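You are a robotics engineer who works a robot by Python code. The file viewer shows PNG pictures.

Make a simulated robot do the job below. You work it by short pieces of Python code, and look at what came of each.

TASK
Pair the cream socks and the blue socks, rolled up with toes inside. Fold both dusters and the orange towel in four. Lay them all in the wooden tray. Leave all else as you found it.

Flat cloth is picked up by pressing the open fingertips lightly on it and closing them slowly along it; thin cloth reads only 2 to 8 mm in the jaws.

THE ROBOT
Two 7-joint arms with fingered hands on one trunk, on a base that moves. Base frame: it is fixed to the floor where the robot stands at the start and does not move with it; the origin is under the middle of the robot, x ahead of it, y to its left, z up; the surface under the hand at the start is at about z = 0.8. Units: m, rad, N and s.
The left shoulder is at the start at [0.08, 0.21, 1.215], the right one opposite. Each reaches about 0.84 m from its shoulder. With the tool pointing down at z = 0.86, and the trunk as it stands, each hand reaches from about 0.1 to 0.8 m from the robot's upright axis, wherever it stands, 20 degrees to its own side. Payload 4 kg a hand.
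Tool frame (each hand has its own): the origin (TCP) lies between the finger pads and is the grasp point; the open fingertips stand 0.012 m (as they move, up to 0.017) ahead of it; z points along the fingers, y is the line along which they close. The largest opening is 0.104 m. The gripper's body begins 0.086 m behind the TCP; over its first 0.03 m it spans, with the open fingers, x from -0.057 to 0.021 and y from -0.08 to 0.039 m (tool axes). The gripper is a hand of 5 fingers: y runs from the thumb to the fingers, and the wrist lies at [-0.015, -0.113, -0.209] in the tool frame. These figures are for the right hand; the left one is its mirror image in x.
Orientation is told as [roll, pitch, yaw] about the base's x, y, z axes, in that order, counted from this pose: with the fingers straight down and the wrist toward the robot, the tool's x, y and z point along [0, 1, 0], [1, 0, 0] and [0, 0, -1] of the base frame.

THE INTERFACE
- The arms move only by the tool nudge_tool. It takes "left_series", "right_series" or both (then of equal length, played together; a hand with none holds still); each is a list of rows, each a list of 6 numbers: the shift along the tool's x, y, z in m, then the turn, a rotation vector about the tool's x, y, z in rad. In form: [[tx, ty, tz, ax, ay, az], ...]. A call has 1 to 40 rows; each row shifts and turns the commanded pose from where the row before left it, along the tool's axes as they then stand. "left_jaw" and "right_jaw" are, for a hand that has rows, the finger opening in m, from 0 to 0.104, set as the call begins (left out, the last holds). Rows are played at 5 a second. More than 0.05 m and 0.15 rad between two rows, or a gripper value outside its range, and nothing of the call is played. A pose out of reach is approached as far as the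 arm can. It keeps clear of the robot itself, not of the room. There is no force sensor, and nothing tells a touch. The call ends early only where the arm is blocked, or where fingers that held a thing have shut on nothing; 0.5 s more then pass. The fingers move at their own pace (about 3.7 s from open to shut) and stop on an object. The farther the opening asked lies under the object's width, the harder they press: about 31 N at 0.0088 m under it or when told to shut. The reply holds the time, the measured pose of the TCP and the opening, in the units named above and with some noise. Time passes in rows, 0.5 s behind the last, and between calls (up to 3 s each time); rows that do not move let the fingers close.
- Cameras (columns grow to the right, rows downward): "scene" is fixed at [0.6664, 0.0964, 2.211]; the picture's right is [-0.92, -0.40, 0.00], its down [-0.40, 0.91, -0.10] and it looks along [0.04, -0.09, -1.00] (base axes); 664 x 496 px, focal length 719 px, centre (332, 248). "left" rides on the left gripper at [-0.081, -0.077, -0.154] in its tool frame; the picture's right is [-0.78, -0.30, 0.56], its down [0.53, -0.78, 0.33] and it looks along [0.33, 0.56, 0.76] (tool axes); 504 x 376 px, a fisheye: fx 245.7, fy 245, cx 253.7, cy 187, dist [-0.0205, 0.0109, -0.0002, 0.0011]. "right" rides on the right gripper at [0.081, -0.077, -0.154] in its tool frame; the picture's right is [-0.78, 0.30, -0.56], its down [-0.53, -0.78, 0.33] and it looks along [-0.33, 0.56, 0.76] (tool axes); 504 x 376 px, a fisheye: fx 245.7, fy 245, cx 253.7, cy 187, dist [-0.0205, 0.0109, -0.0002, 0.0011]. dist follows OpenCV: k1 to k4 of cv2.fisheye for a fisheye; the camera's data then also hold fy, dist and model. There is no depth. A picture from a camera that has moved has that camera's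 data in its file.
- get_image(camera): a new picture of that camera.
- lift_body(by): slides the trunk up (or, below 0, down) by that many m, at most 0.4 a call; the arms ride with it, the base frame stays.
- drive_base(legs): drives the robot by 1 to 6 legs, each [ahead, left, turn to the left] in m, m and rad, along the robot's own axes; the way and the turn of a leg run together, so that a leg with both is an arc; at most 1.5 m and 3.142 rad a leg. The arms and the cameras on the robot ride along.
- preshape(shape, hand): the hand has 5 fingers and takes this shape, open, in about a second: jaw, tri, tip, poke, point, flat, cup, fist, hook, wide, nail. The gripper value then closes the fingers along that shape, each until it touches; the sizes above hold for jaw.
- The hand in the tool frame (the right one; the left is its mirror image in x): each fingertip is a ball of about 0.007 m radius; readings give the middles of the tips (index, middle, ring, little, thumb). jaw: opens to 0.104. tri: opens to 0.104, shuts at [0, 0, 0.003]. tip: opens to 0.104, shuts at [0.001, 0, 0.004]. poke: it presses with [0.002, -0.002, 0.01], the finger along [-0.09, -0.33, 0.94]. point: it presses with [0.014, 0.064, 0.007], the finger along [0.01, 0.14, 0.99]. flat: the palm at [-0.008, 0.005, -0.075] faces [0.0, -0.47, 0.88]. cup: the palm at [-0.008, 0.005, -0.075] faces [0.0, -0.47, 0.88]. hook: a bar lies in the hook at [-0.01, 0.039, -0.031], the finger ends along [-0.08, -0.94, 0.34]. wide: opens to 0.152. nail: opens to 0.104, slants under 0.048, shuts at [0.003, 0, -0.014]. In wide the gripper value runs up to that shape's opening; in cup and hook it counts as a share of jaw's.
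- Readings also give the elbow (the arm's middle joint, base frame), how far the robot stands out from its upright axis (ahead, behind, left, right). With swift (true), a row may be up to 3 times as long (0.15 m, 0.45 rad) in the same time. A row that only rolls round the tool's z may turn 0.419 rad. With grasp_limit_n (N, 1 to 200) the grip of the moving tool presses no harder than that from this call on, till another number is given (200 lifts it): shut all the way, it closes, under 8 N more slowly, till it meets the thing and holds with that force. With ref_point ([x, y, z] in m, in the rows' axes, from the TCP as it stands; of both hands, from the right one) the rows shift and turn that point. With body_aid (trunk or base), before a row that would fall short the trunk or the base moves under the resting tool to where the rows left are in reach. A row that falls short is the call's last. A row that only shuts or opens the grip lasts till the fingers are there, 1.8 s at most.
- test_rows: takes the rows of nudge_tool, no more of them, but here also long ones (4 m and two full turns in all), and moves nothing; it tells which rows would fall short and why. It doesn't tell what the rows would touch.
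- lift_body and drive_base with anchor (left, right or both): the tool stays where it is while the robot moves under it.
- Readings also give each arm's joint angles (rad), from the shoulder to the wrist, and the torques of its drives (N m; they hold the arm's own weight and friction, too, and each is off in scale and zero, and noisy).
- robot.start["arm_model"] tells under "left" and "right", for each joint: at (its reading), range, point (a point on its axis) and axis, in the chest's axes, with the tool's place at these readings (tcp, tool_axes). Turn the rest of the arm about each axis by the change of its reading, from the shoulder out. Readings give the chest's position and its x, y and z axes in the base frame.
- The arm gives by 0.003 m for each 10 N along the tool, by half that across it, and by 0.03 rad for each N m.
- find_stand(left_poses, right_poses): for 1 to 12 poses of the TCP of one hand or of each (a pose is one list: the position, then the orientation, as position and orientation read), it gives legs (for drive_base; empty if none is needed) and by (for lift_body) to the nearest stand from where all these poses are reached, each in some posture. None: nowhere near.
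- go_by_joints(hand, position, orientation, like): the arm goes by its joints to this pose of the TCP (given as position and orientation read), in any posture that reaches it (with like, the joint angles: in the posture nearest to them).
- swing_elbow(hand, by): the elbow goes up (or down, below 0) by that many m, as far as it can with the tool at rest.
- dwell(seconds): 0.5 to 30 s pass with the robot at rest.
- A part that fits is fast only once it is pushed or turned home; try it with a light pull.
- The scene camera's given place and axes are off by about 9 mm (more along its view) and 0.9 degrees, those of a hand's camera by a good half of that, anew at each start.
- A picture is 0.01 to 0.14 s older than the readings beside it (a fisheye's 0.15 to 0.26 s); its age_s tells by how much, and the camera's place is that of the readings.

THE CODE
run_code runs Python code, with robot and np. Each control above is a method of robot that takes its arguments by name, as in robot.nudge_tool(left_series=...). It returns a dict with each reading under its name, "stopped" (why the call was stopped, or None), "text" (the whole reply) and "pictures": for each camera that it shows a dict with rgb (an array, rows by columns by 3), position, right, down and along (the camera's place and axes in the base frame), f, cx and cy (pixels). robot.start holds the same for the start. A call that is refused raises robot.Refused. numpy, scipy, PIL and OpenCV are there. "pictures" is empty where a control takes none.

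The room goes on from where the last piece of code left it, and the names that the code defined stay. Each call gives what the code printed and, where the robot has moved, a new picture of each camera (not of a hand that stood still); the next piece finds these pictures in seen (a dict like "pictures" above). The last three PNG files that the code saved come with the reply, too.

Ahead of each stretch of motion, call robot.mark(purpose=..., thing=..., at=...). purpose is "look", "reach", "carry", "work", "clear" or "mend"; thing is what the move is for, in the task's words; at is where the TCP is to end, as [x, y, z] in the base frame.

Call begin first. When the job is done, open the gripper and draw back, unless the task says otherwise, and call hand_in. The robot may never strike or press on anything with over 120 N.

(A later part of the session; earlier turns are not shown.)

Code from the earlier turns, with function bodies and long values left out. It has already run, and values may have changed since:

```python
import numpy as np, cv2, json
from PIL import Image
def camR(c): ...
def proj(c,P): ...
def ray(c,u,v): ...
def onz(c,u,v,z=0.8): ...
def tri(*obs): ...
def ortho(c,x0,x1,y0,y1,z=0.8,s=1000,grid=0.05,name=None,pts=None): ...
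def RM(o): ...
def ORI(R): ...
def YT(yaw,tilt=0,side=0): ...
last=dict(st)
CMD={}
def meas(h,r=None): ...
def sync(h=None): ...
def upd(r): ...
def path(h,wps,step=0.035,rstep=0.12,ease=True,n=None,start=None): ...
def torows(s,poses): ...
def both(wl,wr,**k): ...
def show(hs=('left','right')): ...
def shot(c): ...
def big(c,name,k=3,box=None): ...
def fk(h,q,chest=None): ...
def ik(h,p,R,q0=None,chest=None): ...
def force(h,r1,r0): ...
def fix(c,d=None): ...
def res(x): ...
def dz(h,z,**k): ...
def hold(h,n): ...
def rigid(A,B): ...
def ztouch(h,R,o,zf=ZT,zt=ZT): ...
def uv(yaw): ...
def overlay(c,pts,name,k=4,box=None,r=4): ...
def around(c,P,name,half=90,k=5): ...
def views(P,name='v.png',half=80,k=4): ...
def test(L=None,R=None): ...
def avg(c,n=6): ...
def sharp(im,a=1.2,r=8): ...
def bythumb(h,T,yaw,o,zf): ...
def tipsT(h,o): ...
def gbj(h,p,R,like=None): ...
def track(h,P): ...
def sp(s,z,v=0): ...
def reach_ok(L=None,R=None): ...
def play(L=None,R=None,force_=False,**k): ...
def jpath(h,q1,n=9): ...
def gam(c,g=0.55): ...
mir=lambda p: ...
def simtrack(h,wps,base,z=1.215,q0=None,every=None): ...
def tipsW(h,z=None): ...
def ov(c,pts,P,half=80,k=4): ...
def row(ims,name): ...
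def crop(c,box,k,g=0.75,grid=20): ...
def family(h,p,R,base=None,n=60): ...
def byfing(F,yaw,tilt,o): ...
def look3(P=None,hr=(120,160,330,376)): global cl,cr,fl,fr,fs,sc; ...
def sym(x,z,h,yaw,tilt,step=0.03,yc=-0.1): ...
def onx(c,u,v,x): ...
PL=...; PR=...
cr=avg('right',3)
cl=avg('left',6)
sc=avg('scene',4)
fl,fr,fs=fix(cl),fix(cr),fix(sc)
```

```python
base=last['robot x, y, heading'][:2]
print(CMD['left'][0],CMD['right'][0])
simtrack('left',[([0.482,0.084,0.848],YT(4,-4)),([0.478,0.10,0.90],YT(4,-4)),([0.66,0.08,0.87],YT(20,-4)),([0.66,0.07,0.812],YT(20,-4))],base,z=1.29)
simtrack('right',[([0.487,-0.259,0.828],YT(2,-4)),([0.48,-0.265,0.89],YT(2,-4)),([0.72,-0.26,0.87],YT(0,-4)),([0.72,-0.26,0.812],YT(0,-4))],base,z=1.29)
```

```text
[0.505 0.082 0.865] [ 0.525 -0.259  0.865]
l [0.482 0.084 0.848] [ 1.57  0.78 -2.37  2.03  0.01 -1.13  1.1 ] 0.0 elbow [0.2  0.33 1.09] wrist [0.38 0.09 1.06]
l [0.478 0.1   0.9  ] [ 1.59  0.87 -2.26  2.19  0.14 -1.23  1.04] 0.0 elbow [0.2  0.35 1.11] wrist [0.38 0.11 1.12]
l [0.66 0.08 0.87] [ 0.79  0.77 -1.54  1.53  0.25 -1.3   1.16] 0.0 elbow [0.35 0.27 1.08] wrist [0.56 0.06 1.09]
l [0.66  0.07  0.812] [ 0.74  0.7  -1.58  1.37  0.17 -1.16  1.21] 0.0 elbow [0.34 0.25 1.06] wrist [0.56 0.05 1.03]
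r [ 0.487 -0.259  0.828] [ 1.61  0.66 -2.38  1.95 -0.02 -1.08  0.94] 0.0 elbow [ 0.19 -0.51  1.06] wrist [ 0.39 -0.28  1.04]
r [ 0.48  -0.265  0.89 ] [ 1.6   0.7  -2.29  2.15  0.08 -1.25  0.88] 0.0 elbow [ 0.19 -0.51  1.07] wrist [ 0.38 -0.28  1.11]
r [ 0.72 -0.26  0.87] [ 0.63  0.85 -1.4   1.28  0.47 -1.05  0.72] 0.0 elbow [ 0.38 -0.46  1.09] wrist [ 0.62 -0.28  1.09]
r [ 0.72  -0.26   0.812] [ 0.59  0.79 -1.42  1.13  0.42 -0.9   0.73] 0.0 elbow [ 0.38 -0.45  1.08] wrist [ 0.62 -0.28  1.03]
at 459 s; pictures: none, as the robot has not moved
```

```python
robot.mark(purpose='work',thing='orange towel',at=[0.487,-0.259,0.828])
L,R=both([([0.484,0.083,0.850],YT(4,-4),0.015)],[([0.489,-0.259,0.830],YT(2,-4),0.015)])
play(L,R)
robot.mark(purpose='clear',thing='orange towel',at=[0.50,-0.30,0.90])
L0,R0_=hold('left',4),hold('right',4)
L,R=both([([0.476,0.112,0.875],YT(4,-4),0.018),([0.50,0.135,0.905],YT(6,-4),0.02)],[([0.478,-0.272,0.868],YT(2,-4),0.018),([0.51,-0.305,0.90],YT(0,-4),0.02)])
play(L0+L,R0_+R,lj=0.046,rj=0.046)
cr=avg('right',3); cl=avg('left',6); sc=avg('scene',4); fl,fr,fs=fix(cl),fix(cr),fix(sc)
ortho(fs,0.40,0.9,-0.45,0.30,z=0.803,s=1400,name='a.png')
```

```text
t 460.8 rows 6 wall 6
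l p [0.4835 0.0828 0.8496] err mm [-0.5 -0.2 -0.4] rot err [-0.3  0.1  0.1] open 0.0 elbow [0.2, 0.329, 1.088] 
   q [1.578, 0.784, -2.361, 2.04, 0.016, -1.134, 1.1] tau [0.75, 5.31, 2.9, 4.57, -0.68, -0.06, -0.26]
r p [ 0.4898 -0.2589  0.8294] err mm [ 0.8  0.1 -0.6] rot err [-0.3 -0.2  0. ] open 0.0 elbow [0.207, -0.514, 1.068] 
   q [1.538, 0.688, -2.363, 1.955, -0.023, -1.087, 1.002] tau [0.58, 5.1, 2.36, 5.38, -0.7, -0.02, -0.13]
t 464.4 rows 12 wall 8
l p [0.4998 0.1354 0.9046] err mm [-0.2  0.4 -0.4] rot err [ 0.1 -0.1 -0.1] open 0.045 elbow [0.206, 0.37, 1.144] 
   q [1.545, 1.023, -2.171, 2.147, 0.281, -1.131, 1.073] tau [0.33, 6.74, 2.87, 3.85, -0.58, 0.4, -0.15]
r p [ 0.5109 -0.3047  0.8996] err mm [ 0.9  0.3 -0.4] rot err [0.3 0.2 0.3] open 0.045 elbow [0.208, -0.542, 1.096] 
   q [1.524, 0.833, -2.105, 2.105, 0.269, -1.189, 0.859] tau [-0.06, 5.46, 2.6, 5.23, -0.63, 0.62, -0.01]
at 464 s; pictures: scene, right, left, a.png
```

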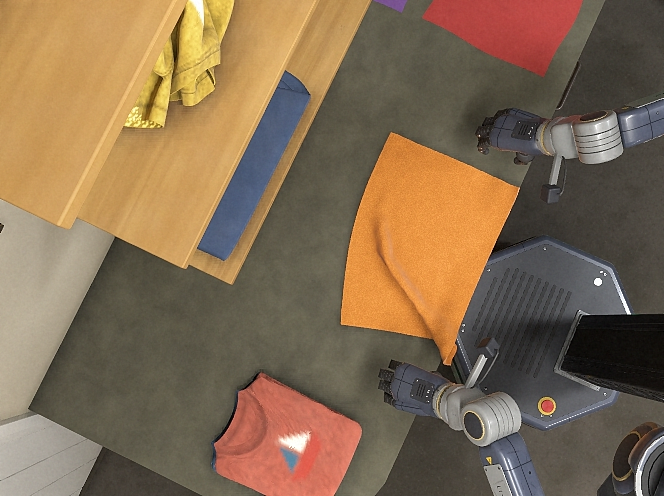

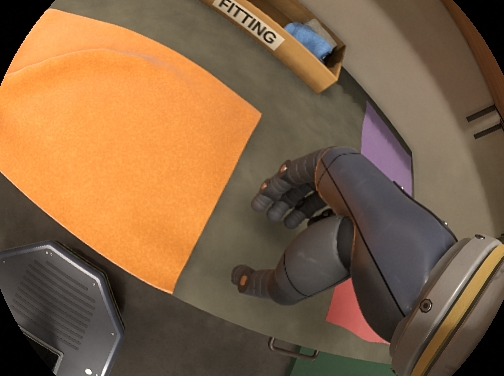

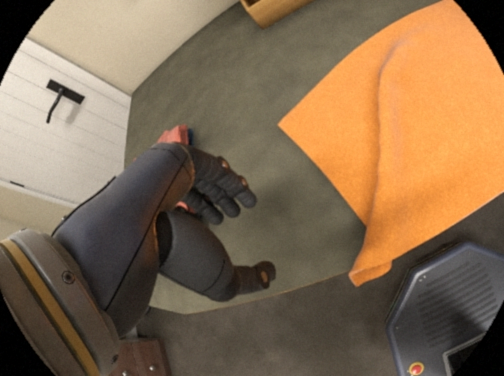

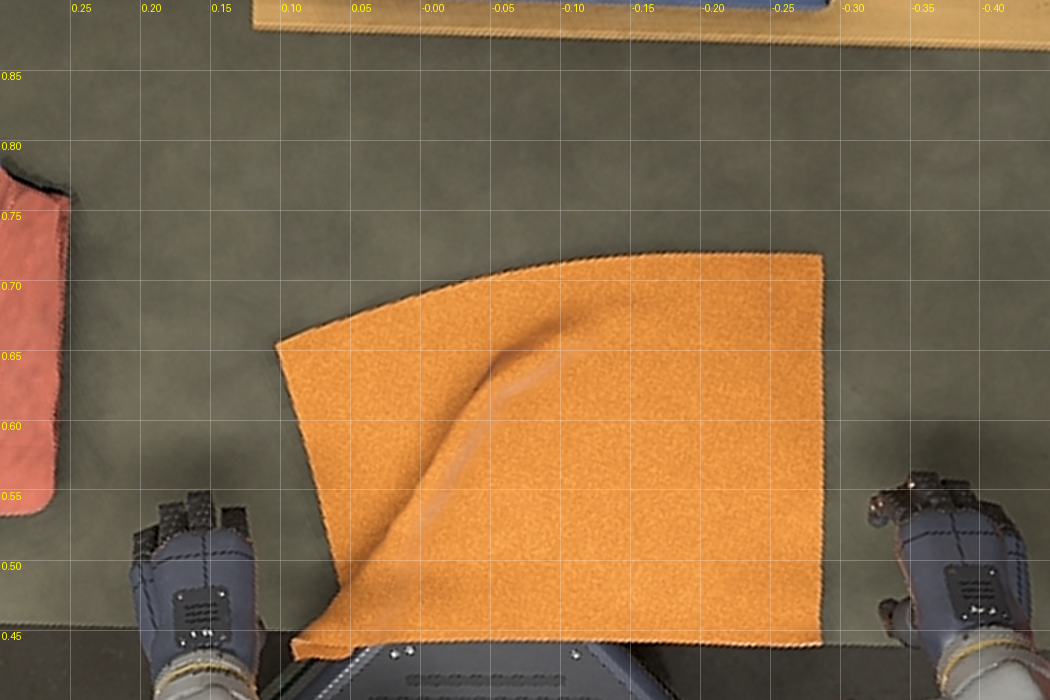

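```python
ims=[ortho(c,0.60,0.78,y0,y0+0.18,z=0.804,s=2000,grid=0.02) for c,y0 in((fs,0.0),(fl,0.0),(fs,-0.36),(fr,-0.36))]
row(ims,'a.png')
```

```text
at 464 s; pictures: a.png
```

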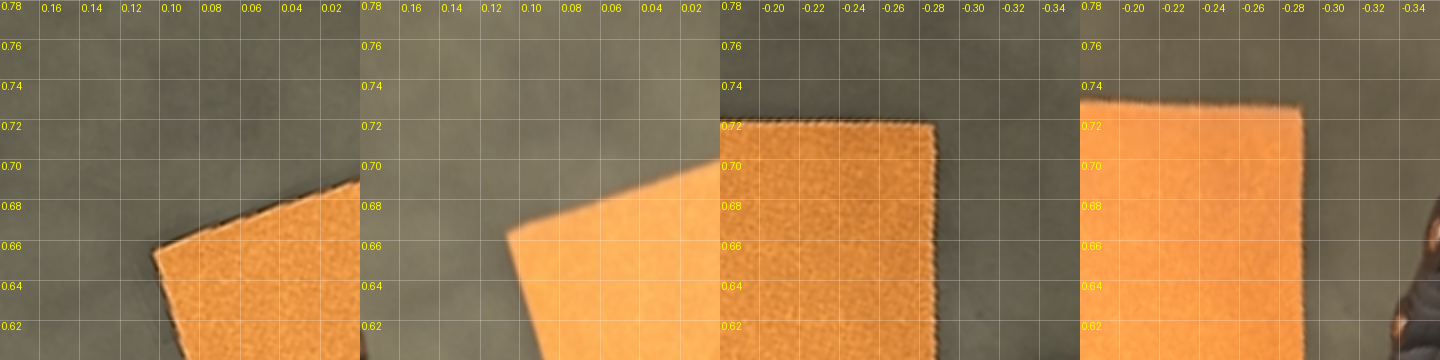

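```python
def corner_pinch(C,yaw,side,lat=0.026,beyond=0.010,o=0.042,tilt=-4,zf=0.8068):
    "C: corner xy; yaw: outward normal of the hem; side +1: corner is on the left"
    n=np.array([np.cos(np.radians(yaw)),np.sin(np.radians(yaw))]); l=np.array([-n[1],n[0]])
    F=np.array(C)+beyond*n-side*lat*l
    return byfing([F[0],F[1],zf],yaw,tilt,o)
pl,Rl=corner_pinch((0.658,0.104),19,1); pr,Rr=corner_pinch((0.722,-0.289),0,-1)
print(pl,pr)
robot.mark(purpose='reach',thing='orange towel',at=list(map(float,pr)))
up=np.array([0,0,1.])
L,R=both([(pl+[-0.04,0.008,0.06],Rl,0.035),(pl+0.016*up,Rl,0.025)],[(pr+[-0.04,-0.005,0.06],Rr,0.035),(pr+0.016*up,Rr,0.025)])
play(L,R,lj=0.042,rj=0.042)
def cornerview(pts,z=0.806,half=0.07,name='a.png'):
    global cl,cr,sc,fl,fr,fs
    ims=[]
    for h,p in pts:
        c=avg(h,6 if h=='left' else 3); f=fix(c)
        T=tipsW(h,z=z)
        ims.append(ortho(f,p[0]-half,p[0]+half,p[1]-half,p[1]+half,z=z,s=int(240/half),grid=0.02,pts=T))
    row(ims,name)
cornerview([('left',pl),('right',pr)])
```

```text
[0.64977375 0.07366934 0.81274344] [ 0.70434723 -0.263       0.81274344]
t 466.6 rows 9 wall 2
l p [0.6494 0.0728 0.8282] err mm [-0.4 -0.9 -0.5] rot err [-0.1  0.2  0.1] open 0.0425 elbow [0.344, 0.273, 1.074] 
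   q [0.815, 0.763, -1.677, 1.478, 0.22, -1.201, 1.244] tau [0.6, 8.29, 3.44, 4.2, -0.72, 0.25, -0.1]
r p [ 0.7055 -0.2627  0.8279] err mm [ 1.2  0.3 -0.8] rot err [-0.1 -0.1 -0.1] open 0.0428 elbow [0.369, -0.463, 1.08] 
   q [0.675, 0.801, -1.496, 1.264, 0.412, -0.962, 0.778] tau [0.17, 10.17, 3.31, 5.18, -0.55, 0.54, -0.03]
at 467 s; pictures: scene, right, left, a.png
```

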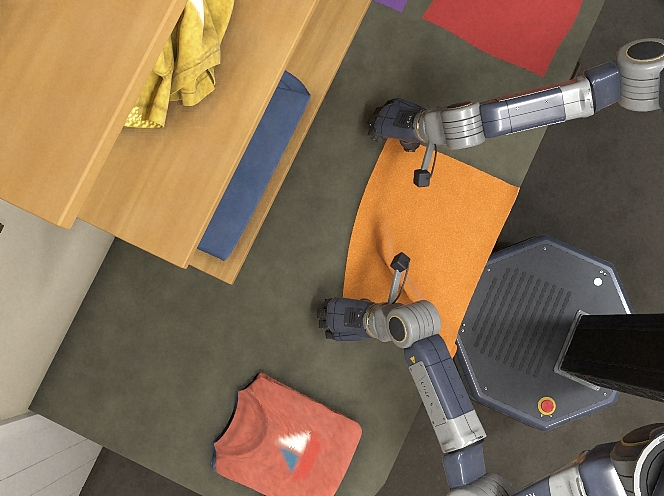

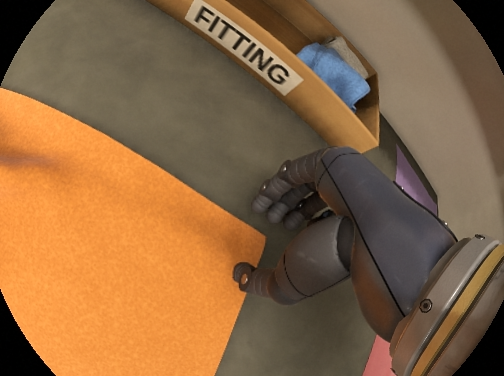

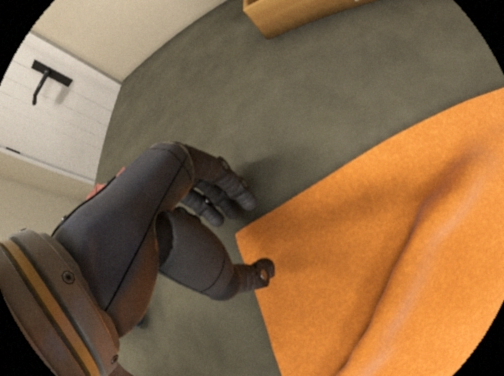

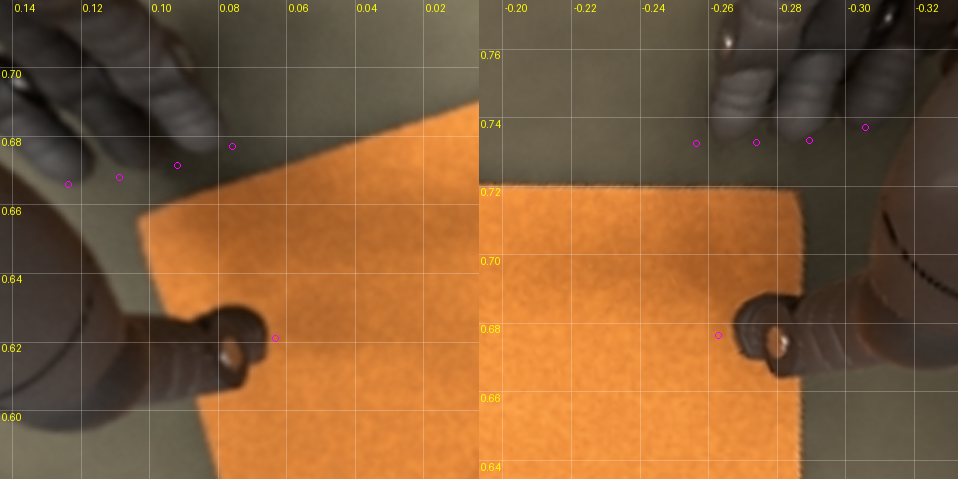

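```python
pr=pr+[-0.003,0,0]; pl=pl+[-0.001,0,0]
pl[2]=pr[2]=0.8122
L,R=both([(pl,Rl,0.006)],[(pr,Rr,0.006)])
play(L,R,quiet=True)
def closing(h,p,R,d=0.006,n=8,extra=3,dz=0):
    y=R[:,1].copy(); y[2]=0; y/=np.linalg.norm(y)
    return [(p-y*d*(i+1)/n+np.array([0,0,dz*(i+1)/n]),R) for i in range(n)]+[(p-y*d+np.array([0,0,dz]),R)]*extra
play(closing('left',pl,Rl),closing('right',pr,Rr),lj=0.0,rj=0.0,grasp_limit_n=10)
def tipinfo():
    for h in('left','right'):
        T=np.array(last[h+'_fingertips']); print(h,'open',last[h+'_opening'],'tips',T[[0,1,4]].tolist(),'idx-thumb',np.linalg.norm(T[0]-T[4]).round(4),'mid-thumb',np.linalg.norm(T[1]-T[4]).round(4),'z',tipsW(h)[:,2].round(4))
tipinfo()
def handzoom(hs=('left','right'),w=70,k=5,name='v.png'):
    ims=[]
    for h in hs:
        c=avg(h,8 if h=='left' else 3); u,v=proj(fix(c),meas(h)[0]); u=int(u);v=int(min(v,376-w))
        ims.append(crop(c,(u-w,v-w,u+w,v+w),k,g=0.85))
    row(ims,name)
handzoom()
```

```text
t 472.4 rows 11 wall 23
l p [0.6447 0.072  0.8134] err mm [1.6 0.3 1.2] rot err [-0.1 -0.   0.1] open 0.0 elbow [0.337, 0.269, 1.068] 
   q [0.827, 0.73, -1.698, 1.452, 0.182, -1.166, 1.257] tau [0.71, 6.52, 1.53, 2.81, 0.04, -0.37, -0.28]
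r p [ 0.699  -0.2627  0.8143] err mm [3.7 0.3 2.1] rot err [-0.  -0.5 -0.1] open 0.0054 elbow [0.361, -0.46, 1.072] 
   q [0.693, 0.764, -1.51, 1.255, 0.37, -0.93, 0.785] tau [-0.02, 7.51, 0.76, 2.87, 0.11, -0.53, -0.12]
left open 0.0 tips [[-0.0068, 0.0051, 0.0046], [0.0115, 0.0032, 0.005], [0.0006, -0.013, 0.0047]] idx-thumb 0.0196 mid-thumb 0.0195 z [0.8085 0.8082 0.8127 0.8258 0.8096]
right open 0.0054 tips [[0.0056, 0.018, 0.0034], [-0.0116, 0.005, 0.006], [0.0015, -0.0063, 0.0022]] idx-thumb 0.0247 mid-thumb 0.0177 z [0.8098 0.808  0.8135 0.825  0.8125]
at 472 s; pictures: scene, right, left, v.png
```

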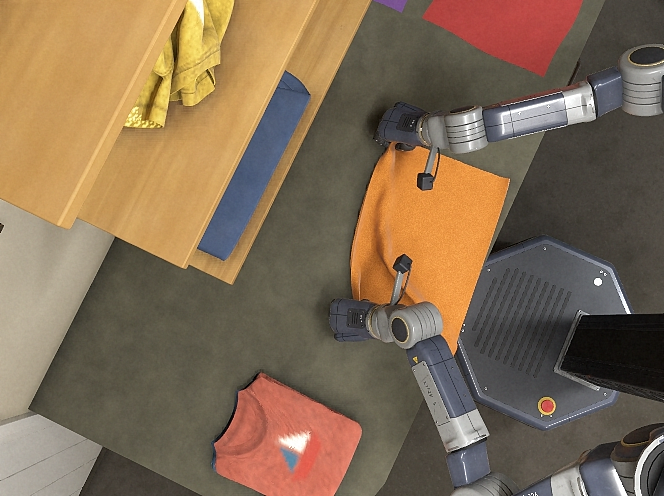

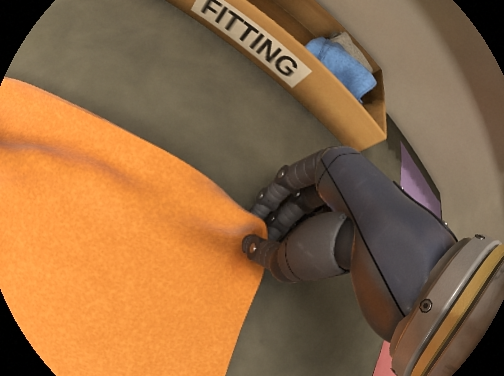

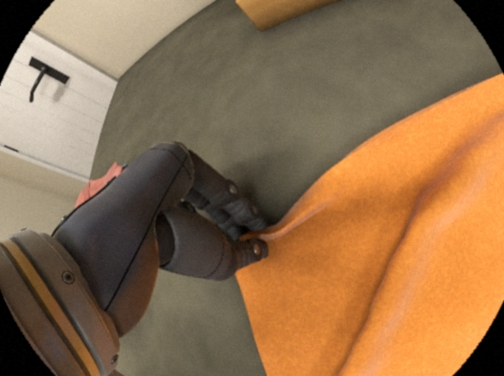

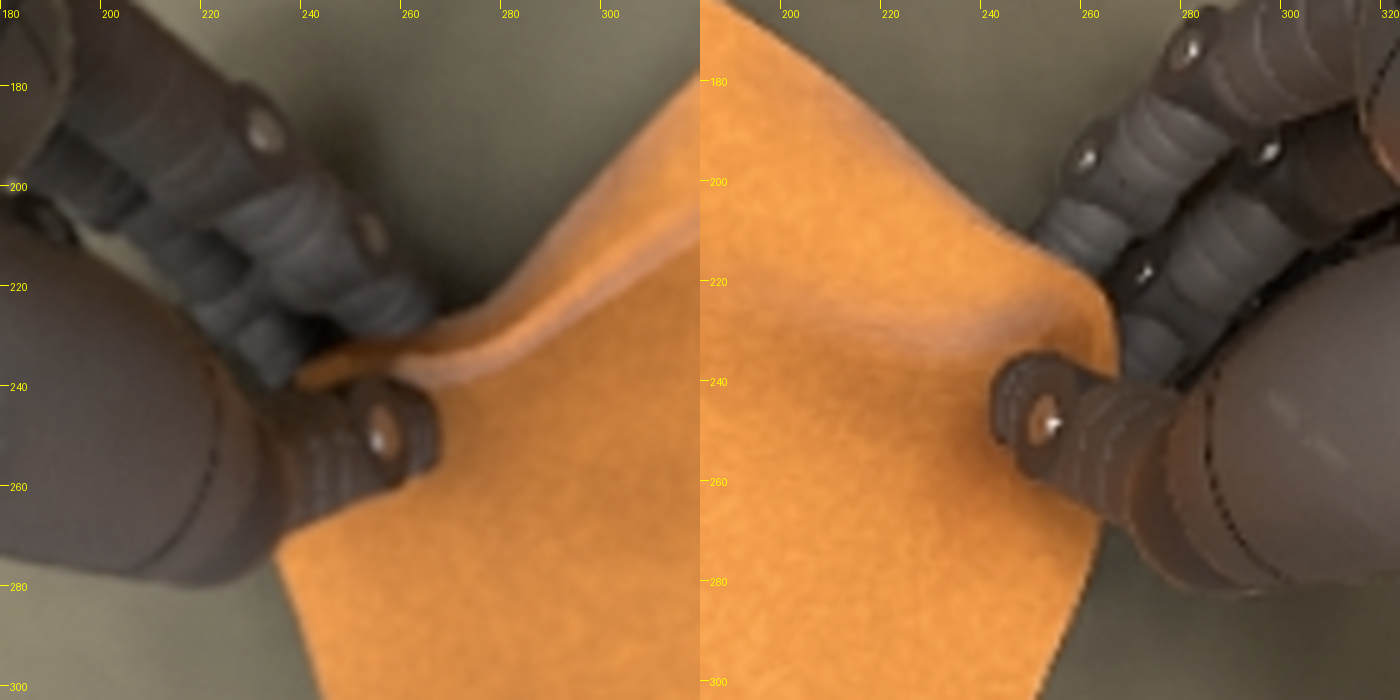

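```python
robot.mark(purpose='work',thing='orange towel',at=[0.765,-0.262,0.83])
a,b=CMD['left'][0],CMD['right'][0]
L=[(a+[0,0,z],Rl) for z in(0.002,0.003,0.004,0.006,0.010)]; R=[(b+[0,0,z],Rr) for z in(0.002,0.003,0.004,0.006,0.010)]
play(L,R,quiet=True); tipinfo()
L,R=both([([0.70,0.080,0.830],YT(8,0),0.02),([0.765,0.084,0.830],YT(0,0),0.02)],[([0.715,-0.262,0.830],YT(0,0),0.02),([0.765,-0.262,0.830],YT(0,0),0.02)])
play(L,R); tipinfo(); handzoom()
sc=avg('scene',4); fs=fix(sc); ortho(fs,0.40,0.9,-0.45,0.30,z=0.803,s=1400,name='a.png')
```

```text
left open 0.0 tips [[-0.007, 0.0044, 0.0051], [0.0115, 0.0032, 0.005], [0.0006, -0.013, 0.0047]] idx-thumb 0.019 mid-thumb 0.0195 z [0.8152 0.8154 0.8199 0.8331 0.8168]
right open 0.005 tips [[0.0056, 0.018, 0.0034], [-0.0116, 0.005, 0.006], [0.0019, -0.0049, 0.0026]] idx-thumb 0.0232 mid-thumb 0.0171 z [0.8164 0.8147 0.8201 0.8327 0.8187]
t 476.2 rows 9 wall 9
l p [0.7656 0.0837 0.8288] err mm [ 0.6 -0.3 -1.2] rot err [ 0.2 -0.1 -0.1] open 0.0 elbow [0.409, 0.262, 1.12] 
   q [0.592, 0.967, -1.59, 1.042, 0.562, -0.747, 0.806] tau [1.22, 12.3, 3.49, 2.77, -0.51, 0.54, -0.12]
r p [ 0.7669 -0.2616  0.8289] err mm [ 1.9  0.4 -1.1] rot err [ 0.  -0.2  0. ] open 0.005 elbow [0.404, -0.441, 1.095] 
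   q [0.51, 0.874, -1.408, 1.028, 0.445, -0.813, 0.761] tau [-0.04, 12.97, 3.48, 4.54, -0.69, 0.6, 0.0]
left open 0.0 tips [[-0.0073, 0.0055, 0.0055], [0.0115, 0.0032, 0.005], [-0.0009, -0.0119, 0.0045]] idx-thumb 0.0186 mid-thumb 0.0195 z [0.8233 0.8238 0.8282 0.8416 0.8243]
right open 0.005 tips [[0.0056, 0.018, 0.0034], [-0.0116, 0.005, 0.006], [0.0019, -0.0049, 0.0026]] idx-thumb 0.0232 mid-thumb 0.0171 z [0.8256 0.8229 0.8285 0.8411 0.8263]
at 476 s; pictures: scene, right, left, v.png, a.png
```

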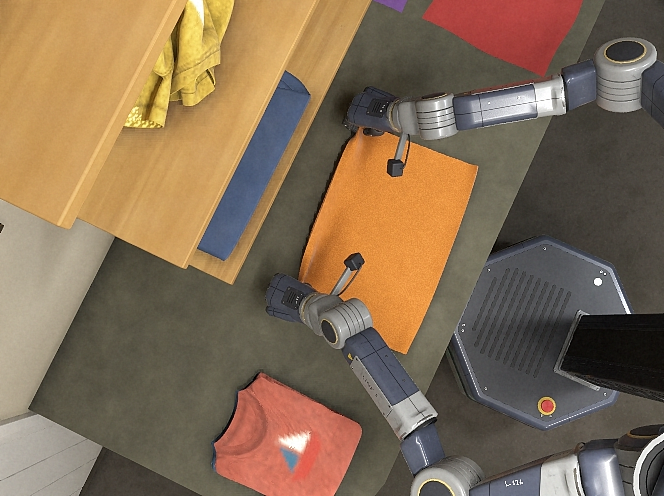

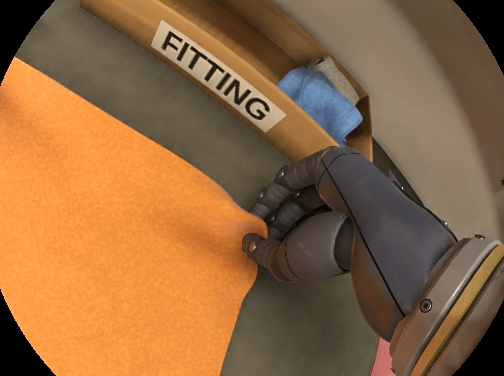

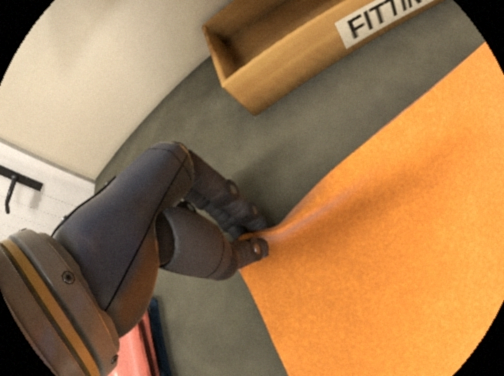

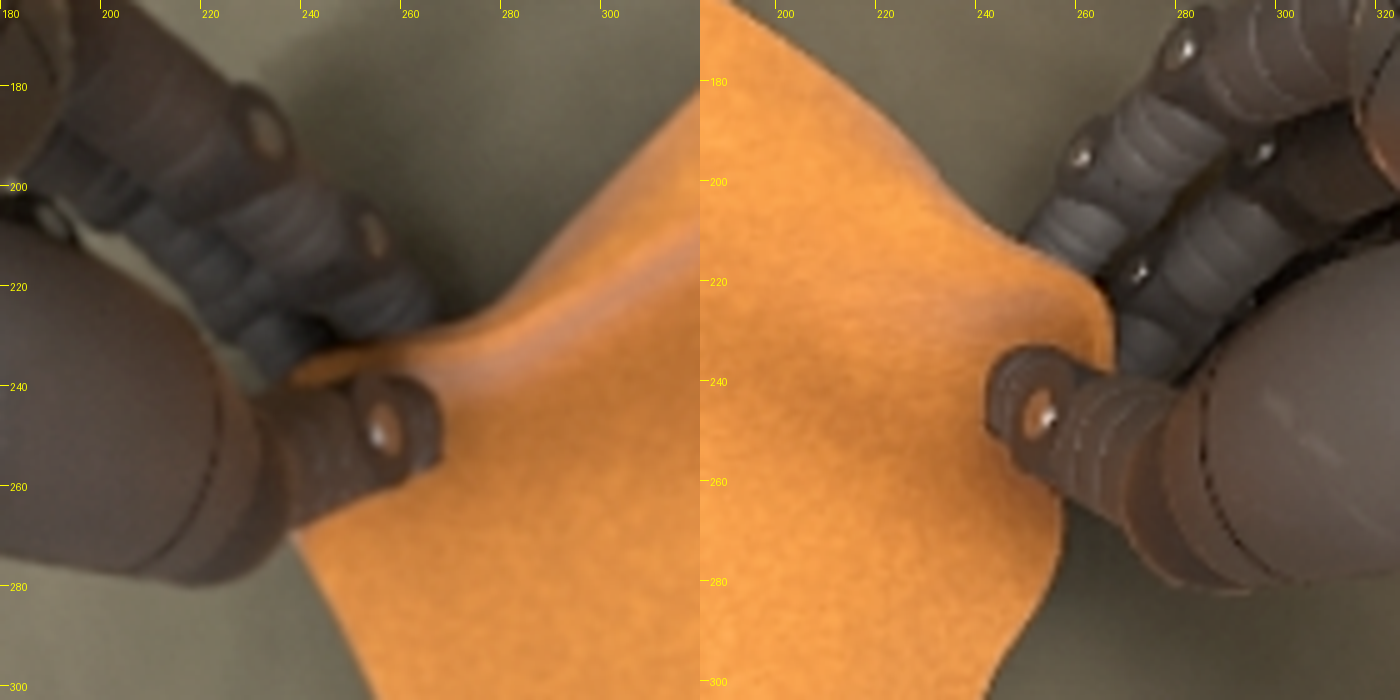

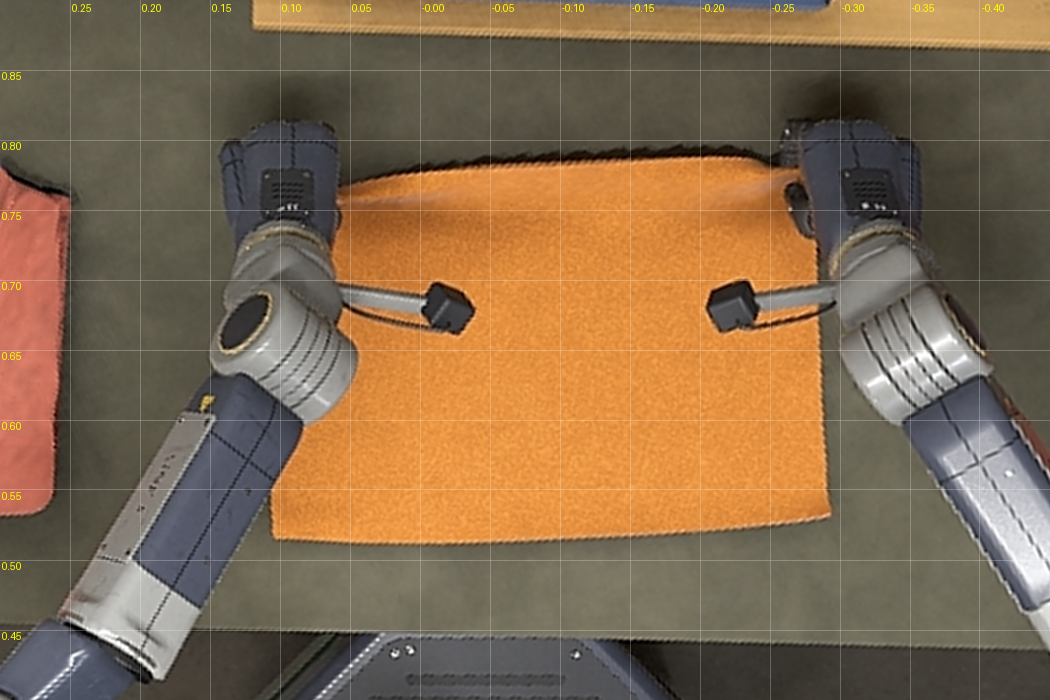

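```python
wl=[([0.732,0.083,0.878],YT(0,4),0.025),([0.66,0.081,0.902],YT(0,12),0.025),([0.592,0.080,0.876],YT(0,20),0.025),([0.556,0.079,0.830],YT(0,24),0.018)]
wr=[([0.735,-0.263,0.878],YT(0,4),0.025),([0.666,-0.265,0.902],YT(0,12),0.025),([0.601,-0.266,0.876],YT(1,20),0.025),([0.566,-0.267,0.830],YT(2,24),0.018)]
simtrack('left',wl,base,z=1.29); simtrack('right',wr,base,z=1.29)
```

```text
l [0.732 0.083 0.878] [ 0.76  0.95 -1.62  1.35  0.43 -0.88  0.9 ] 0.0 elbow [0.38 0.29 1.12] wrist [0.6  0.1  1.08]
l [0.66  0.081 0.902] [ 1.09  0.82 -1.82  1.73  0.08 -0.95  1.03] 0.0 elbow [0.3  0.31 1.09] wrist [0.51 0.1  1.08]
l [0.592 0.08  0.876] [ 1.5   0.72 -2.27  1.87 -0.42 -0.83  1.28] 0.0 elbow [0.21 0.32 1.07] wrist [0.41 0.09 1.03]
l [0.556 0.079 0.83 ] [ 1.47  0.78 -2.52  1.76 -0.76 -0.87  1.72] 0.0045 elbow [0.22 0.33 1.09] wrist [0.37 0.09 0.98]
r [ 0.735 -0.263  0.878] [ 0.69  0.84 -1.46  1.33  0.34 -0.95  0.81] 0.0 elbow [ 0.37 -0.47  1.09] wrist [ 0.61 -0.28  1.08]
r [ 0.666 -0.265  0.902] [ 1.05  0.66 -1.69  1.71  0.04 -0.99  0.88] 0.0 elbow [ 0.29 -0.48  1.06] wrist [ 0.51 -0.28  1.08]
r [ 0.601 -0.266  0.876] [ 1.51  0.62 -2.22  1.84 -0.4  -0.82  1.15] 0.0 elbow [ 0.21 -0.5   1.05] wrist [ 0.42 -0.28  1.03]
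r [ 0.566 -0.267  0.83 ] [ 1.68  0.64 -2.52  1.74 -0.81 -0.71  1.52] 0.0 elbow [ 0.18 -0.5   1.06] wrist [ 0.38 -0.29  0.98]
at 476 s; pictures: none, as the robot has not moved
```

```python
wl=[([0.732,0.083,0.878],YT(0,2),0.025),([0.66,0.081,0.902],YT(0,6),0.025),([0.594,0.080,0.876],YT(0,10),0.025),([0.559,0.079,0.830],YT(0,12),0.018)]
wr=[([0.735,-0.263,0.878],YT(0,2),0.025),([0.666,-0.265,0.902],YT(0,6),0.025),([0.602,-0.266,0.876],YT(1,10),0.025),([0.568,-0.267,0.830],YT(2,12),0.018)]
ql=simtrack('left',wl,base,z=1.29); qr=simtrack('right',wr,base,z=1.29)
assert abs(ql[2])<2.5 and abs(qr[2])<2.5 and ql[0]<1.75 and qr[0]<1.75
robot.mark(purpose='work',thing='orange towel',at=[0.568,-0.267,0.83])
L,R=both(wl,wr); play(L,R); tipinfo(); handzoom(w=100,k=3.5) if False else handzoom(w=88,k=4)
sc=avg('scene',4); fs=fix(sc); ortho(fs,0.42,0.80,-0.40,0.22,z=0.808,s=1800,grid=0.02,name='a.png')
```

```text
l [0.732 0.083 0.878] [ 0.74  0.98 -1.62  1.33  0.49 -0.89  0.87] 0.0 elbow [0.39 0.29 1.12] wrist [0.61 0.1  1.08]
l [0.66  0.081 0.902] [ 1.01  0.89 -1.76  1.7   0.27 -1.01  0.98] 0.0 elbow [0.32 0.32 1.11] wrist [0.53 0.1  1.1 ]
l [0.594 0.08  0.876] [ 1.31  0.79 -2.09  1.87 -0.05 -0.96  1.12] 0.0 elbow [0.25 0.33 1.09] wrist [0.45 0.09 1.06]
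l [0.559 0.079 0.83 ] [ 1.49  0.73 -2.35  1.81 -0.33 -0.85  1.28] 0.0 elbow [0.22 0.32 1.08] wrist [0.4  0.09 1.01]
r [ 0.735 -0.263  0.878] [ 0.67  0.86 -1.45  1.31  0.39 -0.97  0.79] 0.0 elbow [ 0.38 -0.47  1.09] wrist [ 0.61 -0.28  1.08]
r [ 0.666 -0.265  0.902] [ 0.95  0.73 -1.61  1.68  0.2  -1.08  0.84] 0.0 elbow [ 0.32 -0.49  1.07] wrist [ 0.53 -0.28  1.1 ]
r [ 0.602 -0.266  0.876] [ 1.32  0.65 -2.01  1.84 -0.06 -0.97  0.96] 0.0 elbow [ 0.24 -0.5   1.06] wrist [ 0.45 -0.28  1.06]
r [ 0.568 -0.267  0.83 ] [ 1.52  0.64 -2.3   1.79 -0.3  -0.82  1.13] 0.0 elbow [ 0.21 -0.5   1.06] wrist [ 0.41 -0.29  1.01]
t 479.8 rows 14 wall 13
l p [0.5587 0.0786 0.8296] err mm [-0.3 -0.4 -0.4] rot err [-0.2  0.4 -0.2] open 0.0 elbow [0.211, 0.316, 1.075] 
   q [1.524, 0.721, -2.349, 1.819, -0.321, -0.834, 1.25] tau [0.29, 5.31, 2.91, 4.98, -0.6, 0.13, -0.22]
r p [ 0.569  -0.2661  0.8289] err mm [ 1.   0.9 -1.1] rot err [ 0.3  0.  -0.2] open 0.005 elbow [0.203, -0.497, 1.054] 
   q [1.553, 0.614, -2.306, 1.787, -0.304, -0.81, 1.101] tau [-0.98, 4.61, 2.59, 6.41, -0.61, 0.37, -0.08]
left open 0.0 tips [[-0.0073, 0.0055, 0.0055], [0.0115, 0.0032, 0.005], [-0.0008, -0.0108, 0.0037]] idx-thumb 0.0176 mid-thumb 0.0187 z [0.8253 0.8253 0.8287 0.8424 0.8238]
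right open 0.005 tips [[0.0056, 0.018, 0.0034], [-0.0116, 0.005, 0.006], [0.0019, -0.0049, 0.0026]] idx-thumb 0.0232 mid-thumb 0.0171 z [0.8293 0.824  0.8298 0.8422 0.8253]
at 480 s; pictures: scene, right, left, v.png, a.png
```

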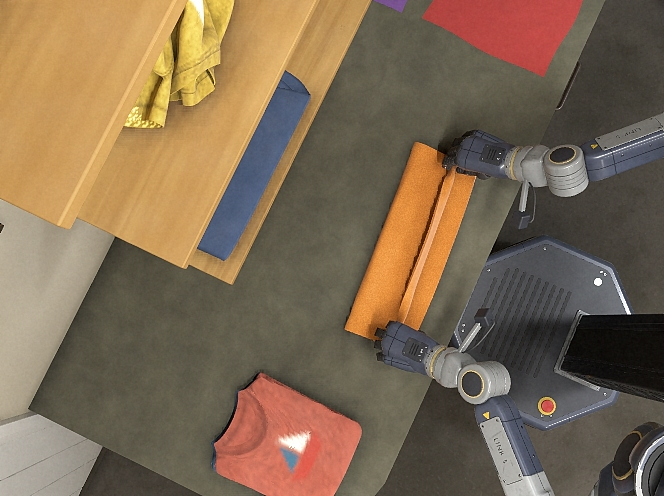

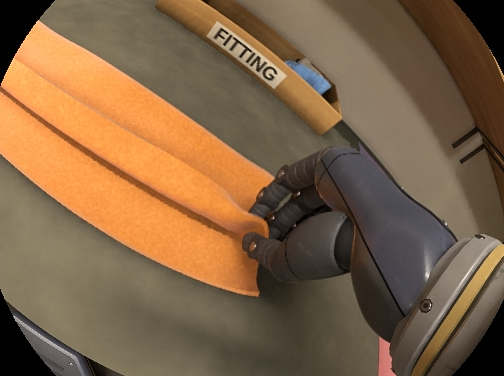

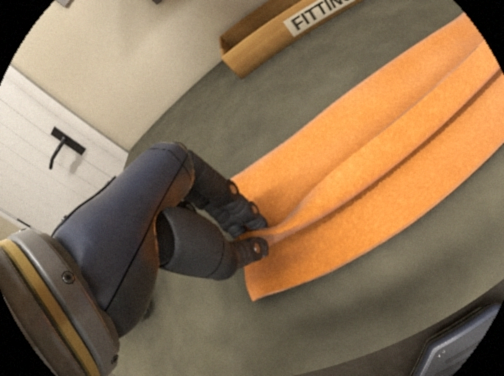

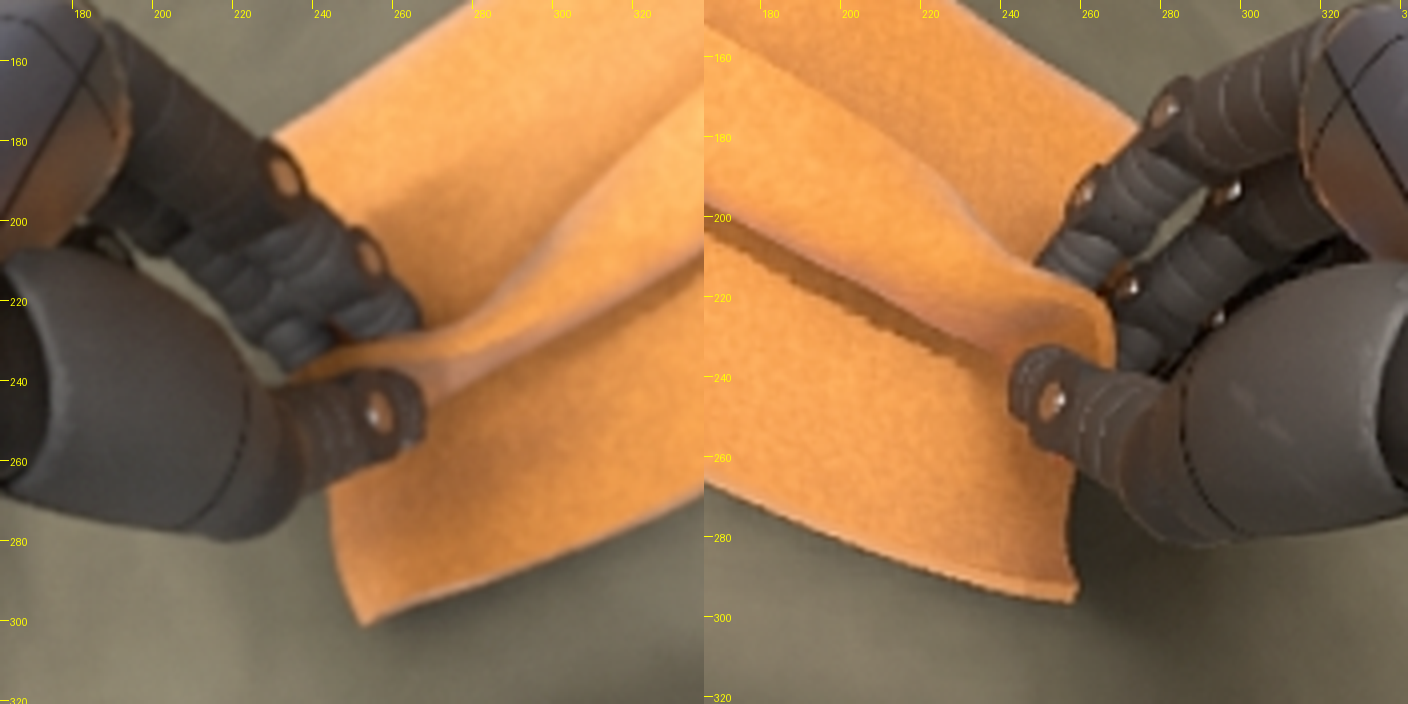

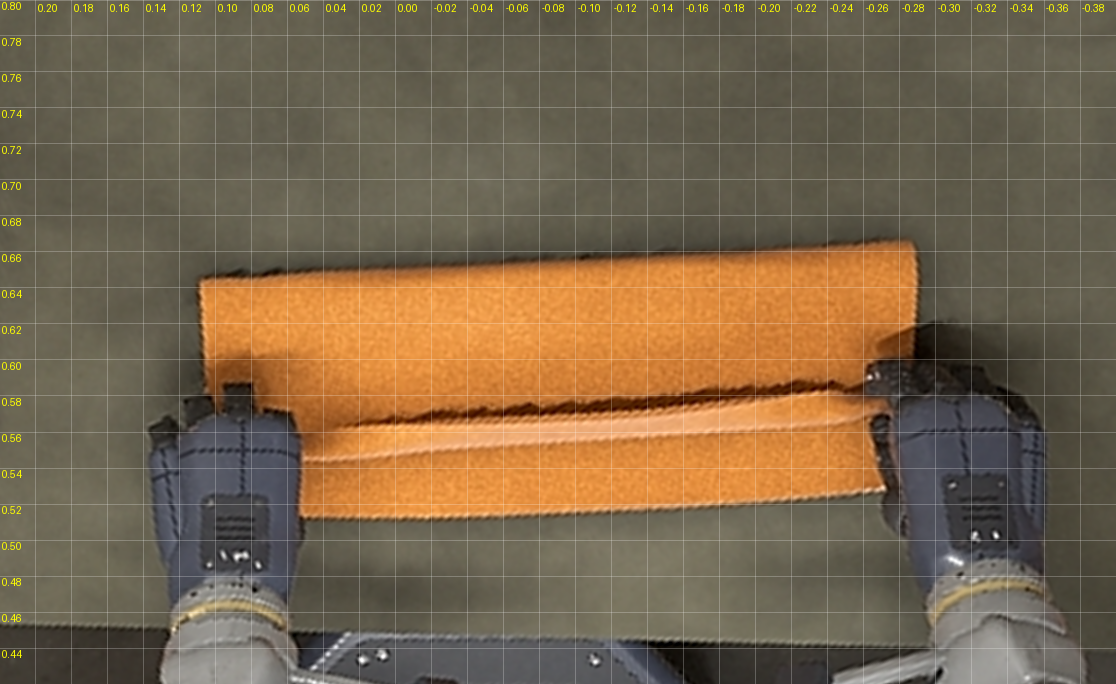

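```python
wr=[([0.55,-0.27,0.85],YT(2,10)),([0.56,-0.25,0.90],YT(15,5)),([0.58,-0.10,0.90],YT(55,0)),([0.575,0.08,0.86],YT(92,-8)),([0.575,0.085,0.817],YT(92,-8)),([0.58,0.0,0.93],YT(92,0)),([0.585,-0.09,0.97],YT(92,5)),([0.59,-0.25,0.84],YT(92,12))]
simtrack('right',wr,base,z=1.29)
wl=[([0.54,0.083,0.85],YT(0,10)),([0.54,0.13,0.90],YT(0,5)),([0.54,0.27,0.95],YT(0,0))]
simtrack('left',wl,base,z=1.29)
```

```text
r [ 0.55 -0.27  0.85] [ 1.57  0.68 -2.33  1.9  -0.22 -0.89  1.07] 0.0 elbow [ 0.2  -0.51  1.07] wrist [ 0.4  -0.29  1.04]
r [ 0.56 -0.25  0.9 ] [ 1.3   0.87 -2.06  1.99  0.23 -0.95  0.83] 0.0 elbow [ 0.26 -0.54  1.1 ] wrist [ 0.44 -0.3   1.1 ]
r [ 0.58 -0.1   0.9 ] [ 0.6   1.11 -1.85  1.65  0.89 -0.73  0.31] 0.0 elbow [ 0.43 -0.48  1.16] wrist [ 0.53 -0.2   1.11]
r [0.575 0.08  0.86 ] [-0.22  1.13 -1.58  0.85  1.54 -0.85 -0.64] 0.0 elbow [ 0.48 -0.27  1.16] wrist [ 0.59 -0.    1.08]
r [0.575 0.085 0.817] [-0.3   1.06 -1.55  0.69  1.58 -0.79 -0.76] 0.0 elbow [ 0.47 -0.25  1.14] wrist [0.59 0.   1.04]
r [0.58 0.   0.93] [ 0.21  1.16 -1.58  1.28  1.56 -0.9  -0.66] 0.0 elbow [ 0.48 -0.39  1.17] wrist [ 0.6  -0.11  1.14]
r [ 0.585 -0.09   0.97 ] [ 0.55  1.15 -1.55  1.47  1.67 -1.01 -0.85] 0.0 elbow [ 0.44 -0.47  1.17] wrist [ 0.6  -0.22  1.17]
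r [ 0.59 -0.25  0.84] [ 0.92  0.87 -1.59  1.12  1.84 -1.17 -1.63] 0.0 elbow [ 0.34 -0.51  1.1 ] wrist [ 0.61 -0.4   1.02]
l [0.54  0.083 0.85 ] [ 1.54  0.78 -2.37  1.92 -0.26 -0.91  1.22] 0.0 elbow [0.21 0.33 1.09] wrist [0.39 0.1  1.04]
l [0.54 0.13 0.9 ] [ 1.5   1.02 -2.2   2.06  0.13 -0.93  1.1 ] 0.0 elbow [0.22 0.37 1.14] wrist [0.41 0.14 1.1 ]
l [0.54 0.27 0.95] [ 1.57  1.6  -2.15  1.94  0.82 -0.49  0.84] 0.0 elbow [0.2  0.41 1.31] wrist [0.43 0.28 1.16]
at 480 s; pictures: none, as the robot has not moved
```

```python
robot.mark(purpose='clear',thing='orange towel',at=[0.555,-0.275,0.895])
L,R=both([([0.552,0.079,0.834],YT(0,10),0.002),([0.540,0.090,0.858],YT(0,7),0.012),([0.535,0.16,0.90],YT(0,2),0.03)],
         [([0.561,-0.267,0.834],YT(2,10),0.002),([0.549,-0.274,0.858],YT(4,7),0.012),([0.555,-0.275,0.90],YT(12,3),0.018)])
play(L,R,lj=0.046,rj=0.05)
sc=avg('scene',4); fs=fix(sc); ortho(fs,0.42,0.80,-0.40,0.22,z=0.808,s=1800,grid=0.02,name='a.png')
```

```text
t 483.4 rows 12 wall 8
l p [0.5355 0.16   0.8992] err mm [ 0.5 -0.  -0.8] rot err [ 0.1  0.2 -0.1] open 0.0454 elbow [0.21, 0.385, 1.175] 
   q [1.531, 1.138, -2.178, 2.042, 0.286, -0.859, 1.044] tau [0.47, 7.01, 3.41, 3.48, -0.57, 0.39, -0.15]
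r p [ 0.5569 -0.2749  0.8983] err mm [ 1.9  0.1 -1.7] rot err [-0.1  0.1 -0.1] open 0.049 elbow [0.252, -0.552, 1.112] 
   q [1.342, 0.902, -2.059, 1.998, 0.272, -0.967, 0.829] tau [0.16, 6.74, 3.49, 5.02, -0.51, 0.67, -0.07]
at 483 s; pictures: scene, right, left, a.png
```

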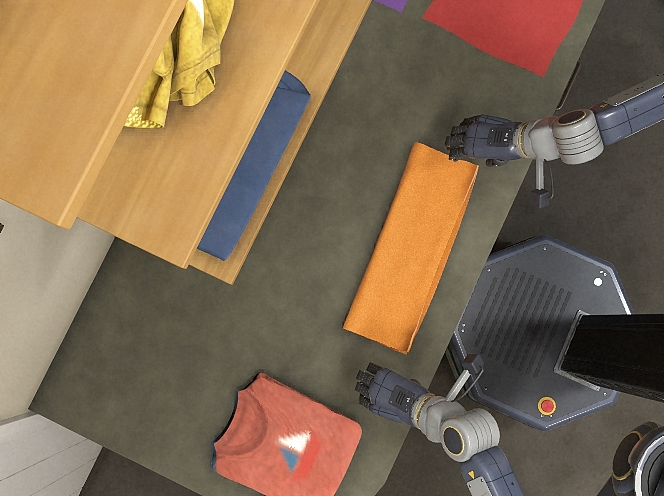

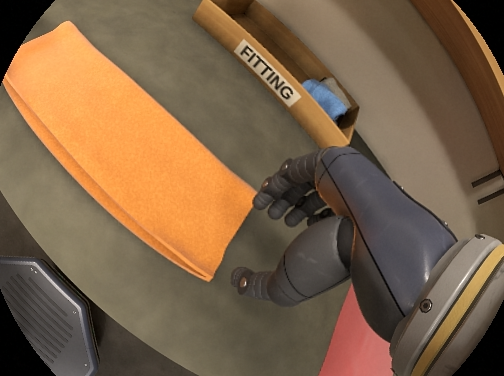

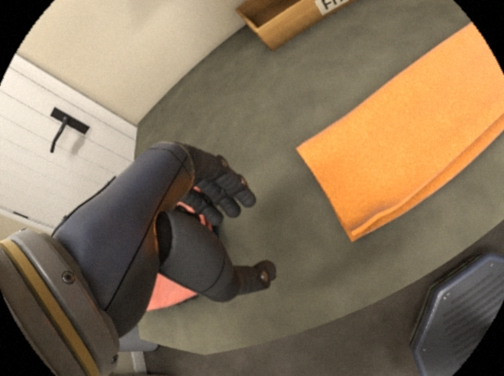

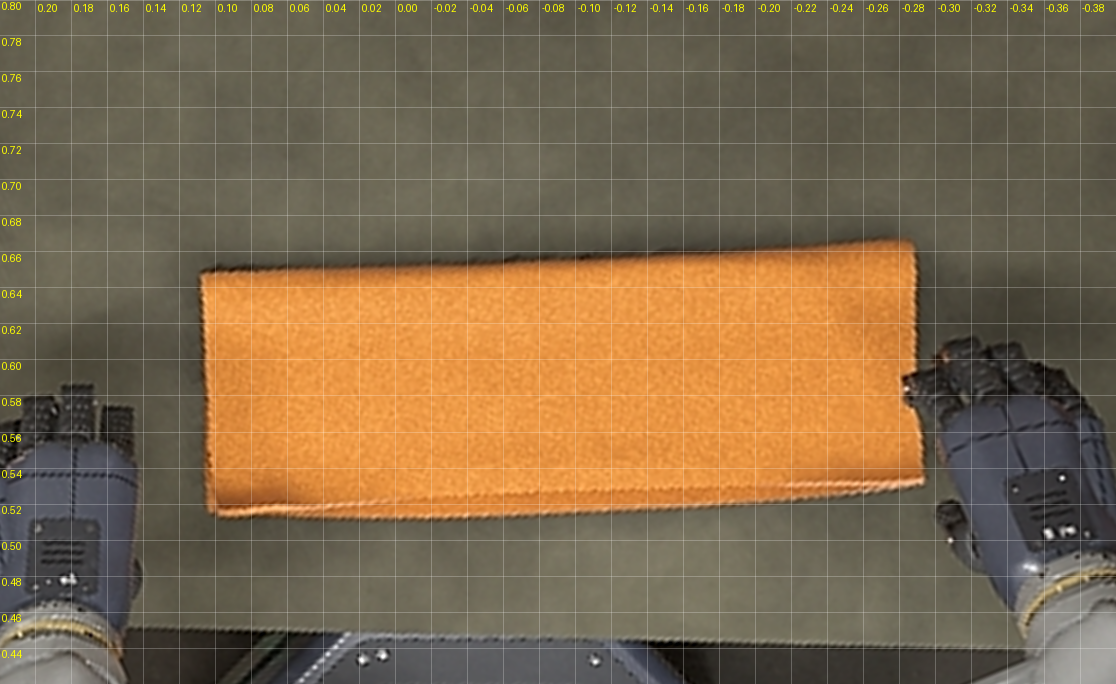

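```python
T0=np.array([0.576,0.051,0.8155]); o0=0.051
p,Rp=bythumb('right',T0,89,o0,0.8068); print(p)
robot.mark(purpose='reach',thing='orange towel',at=list(map(float,p)))
L,R=both([([0.53,0.22,0.905],YT(0,0),0.03),([0.53,0.265,0.905],YT(0,0),0.03)],[([0.575,-0.10,0.90],YT(55,0),0.04),(p+[0,-0.015,0.05],YT(86,-6),0.04),(p+[0,0,0.018],Rp,0.025)])
Lq=path('left',[([0.53,0.265,0.905],YT(0,0),0.02)]); Lq=Lq+[Lq[-1]]*(len(R)-len(Lq))
play(Lq,R,rj=o0)
cornerview([('right',p)],z=0.808,half=0.08)
```

```text
[0.57656941 0.08362157 0.81462888]
t 487.5 rows 15 wall 4
l p [0.53   0.2657 0.9036] err mm [ 0.   0.7 -1.4] rot err [-0.2  0.  -0.1] open 0.0454 elbow [0.189, 0.406, 1.268] 
   q [1.607, 1.457, -2.222, 1.899, 0.621, -0.476, 0.888] tau [0.72, 9.6, 4.02, 1.91, -0.21, 0.51, -0.13]
r p [0.578  0.0837 0.8313] err mm [ 1.4  0.1 -1.3] rot err [-0.   0.  -0.1] open 0.0504 elbow [0.478, -0.268, 1.152] 
   q [-0.243, 1.091, -1.607, 0.792, 1.559, -0.756, -0.632] tau [-0.77, 15.28, 4.36, 2.55, 0.38, 0.48, -0.08]
at 487 s; pictures: scene, right, left, a.png
```

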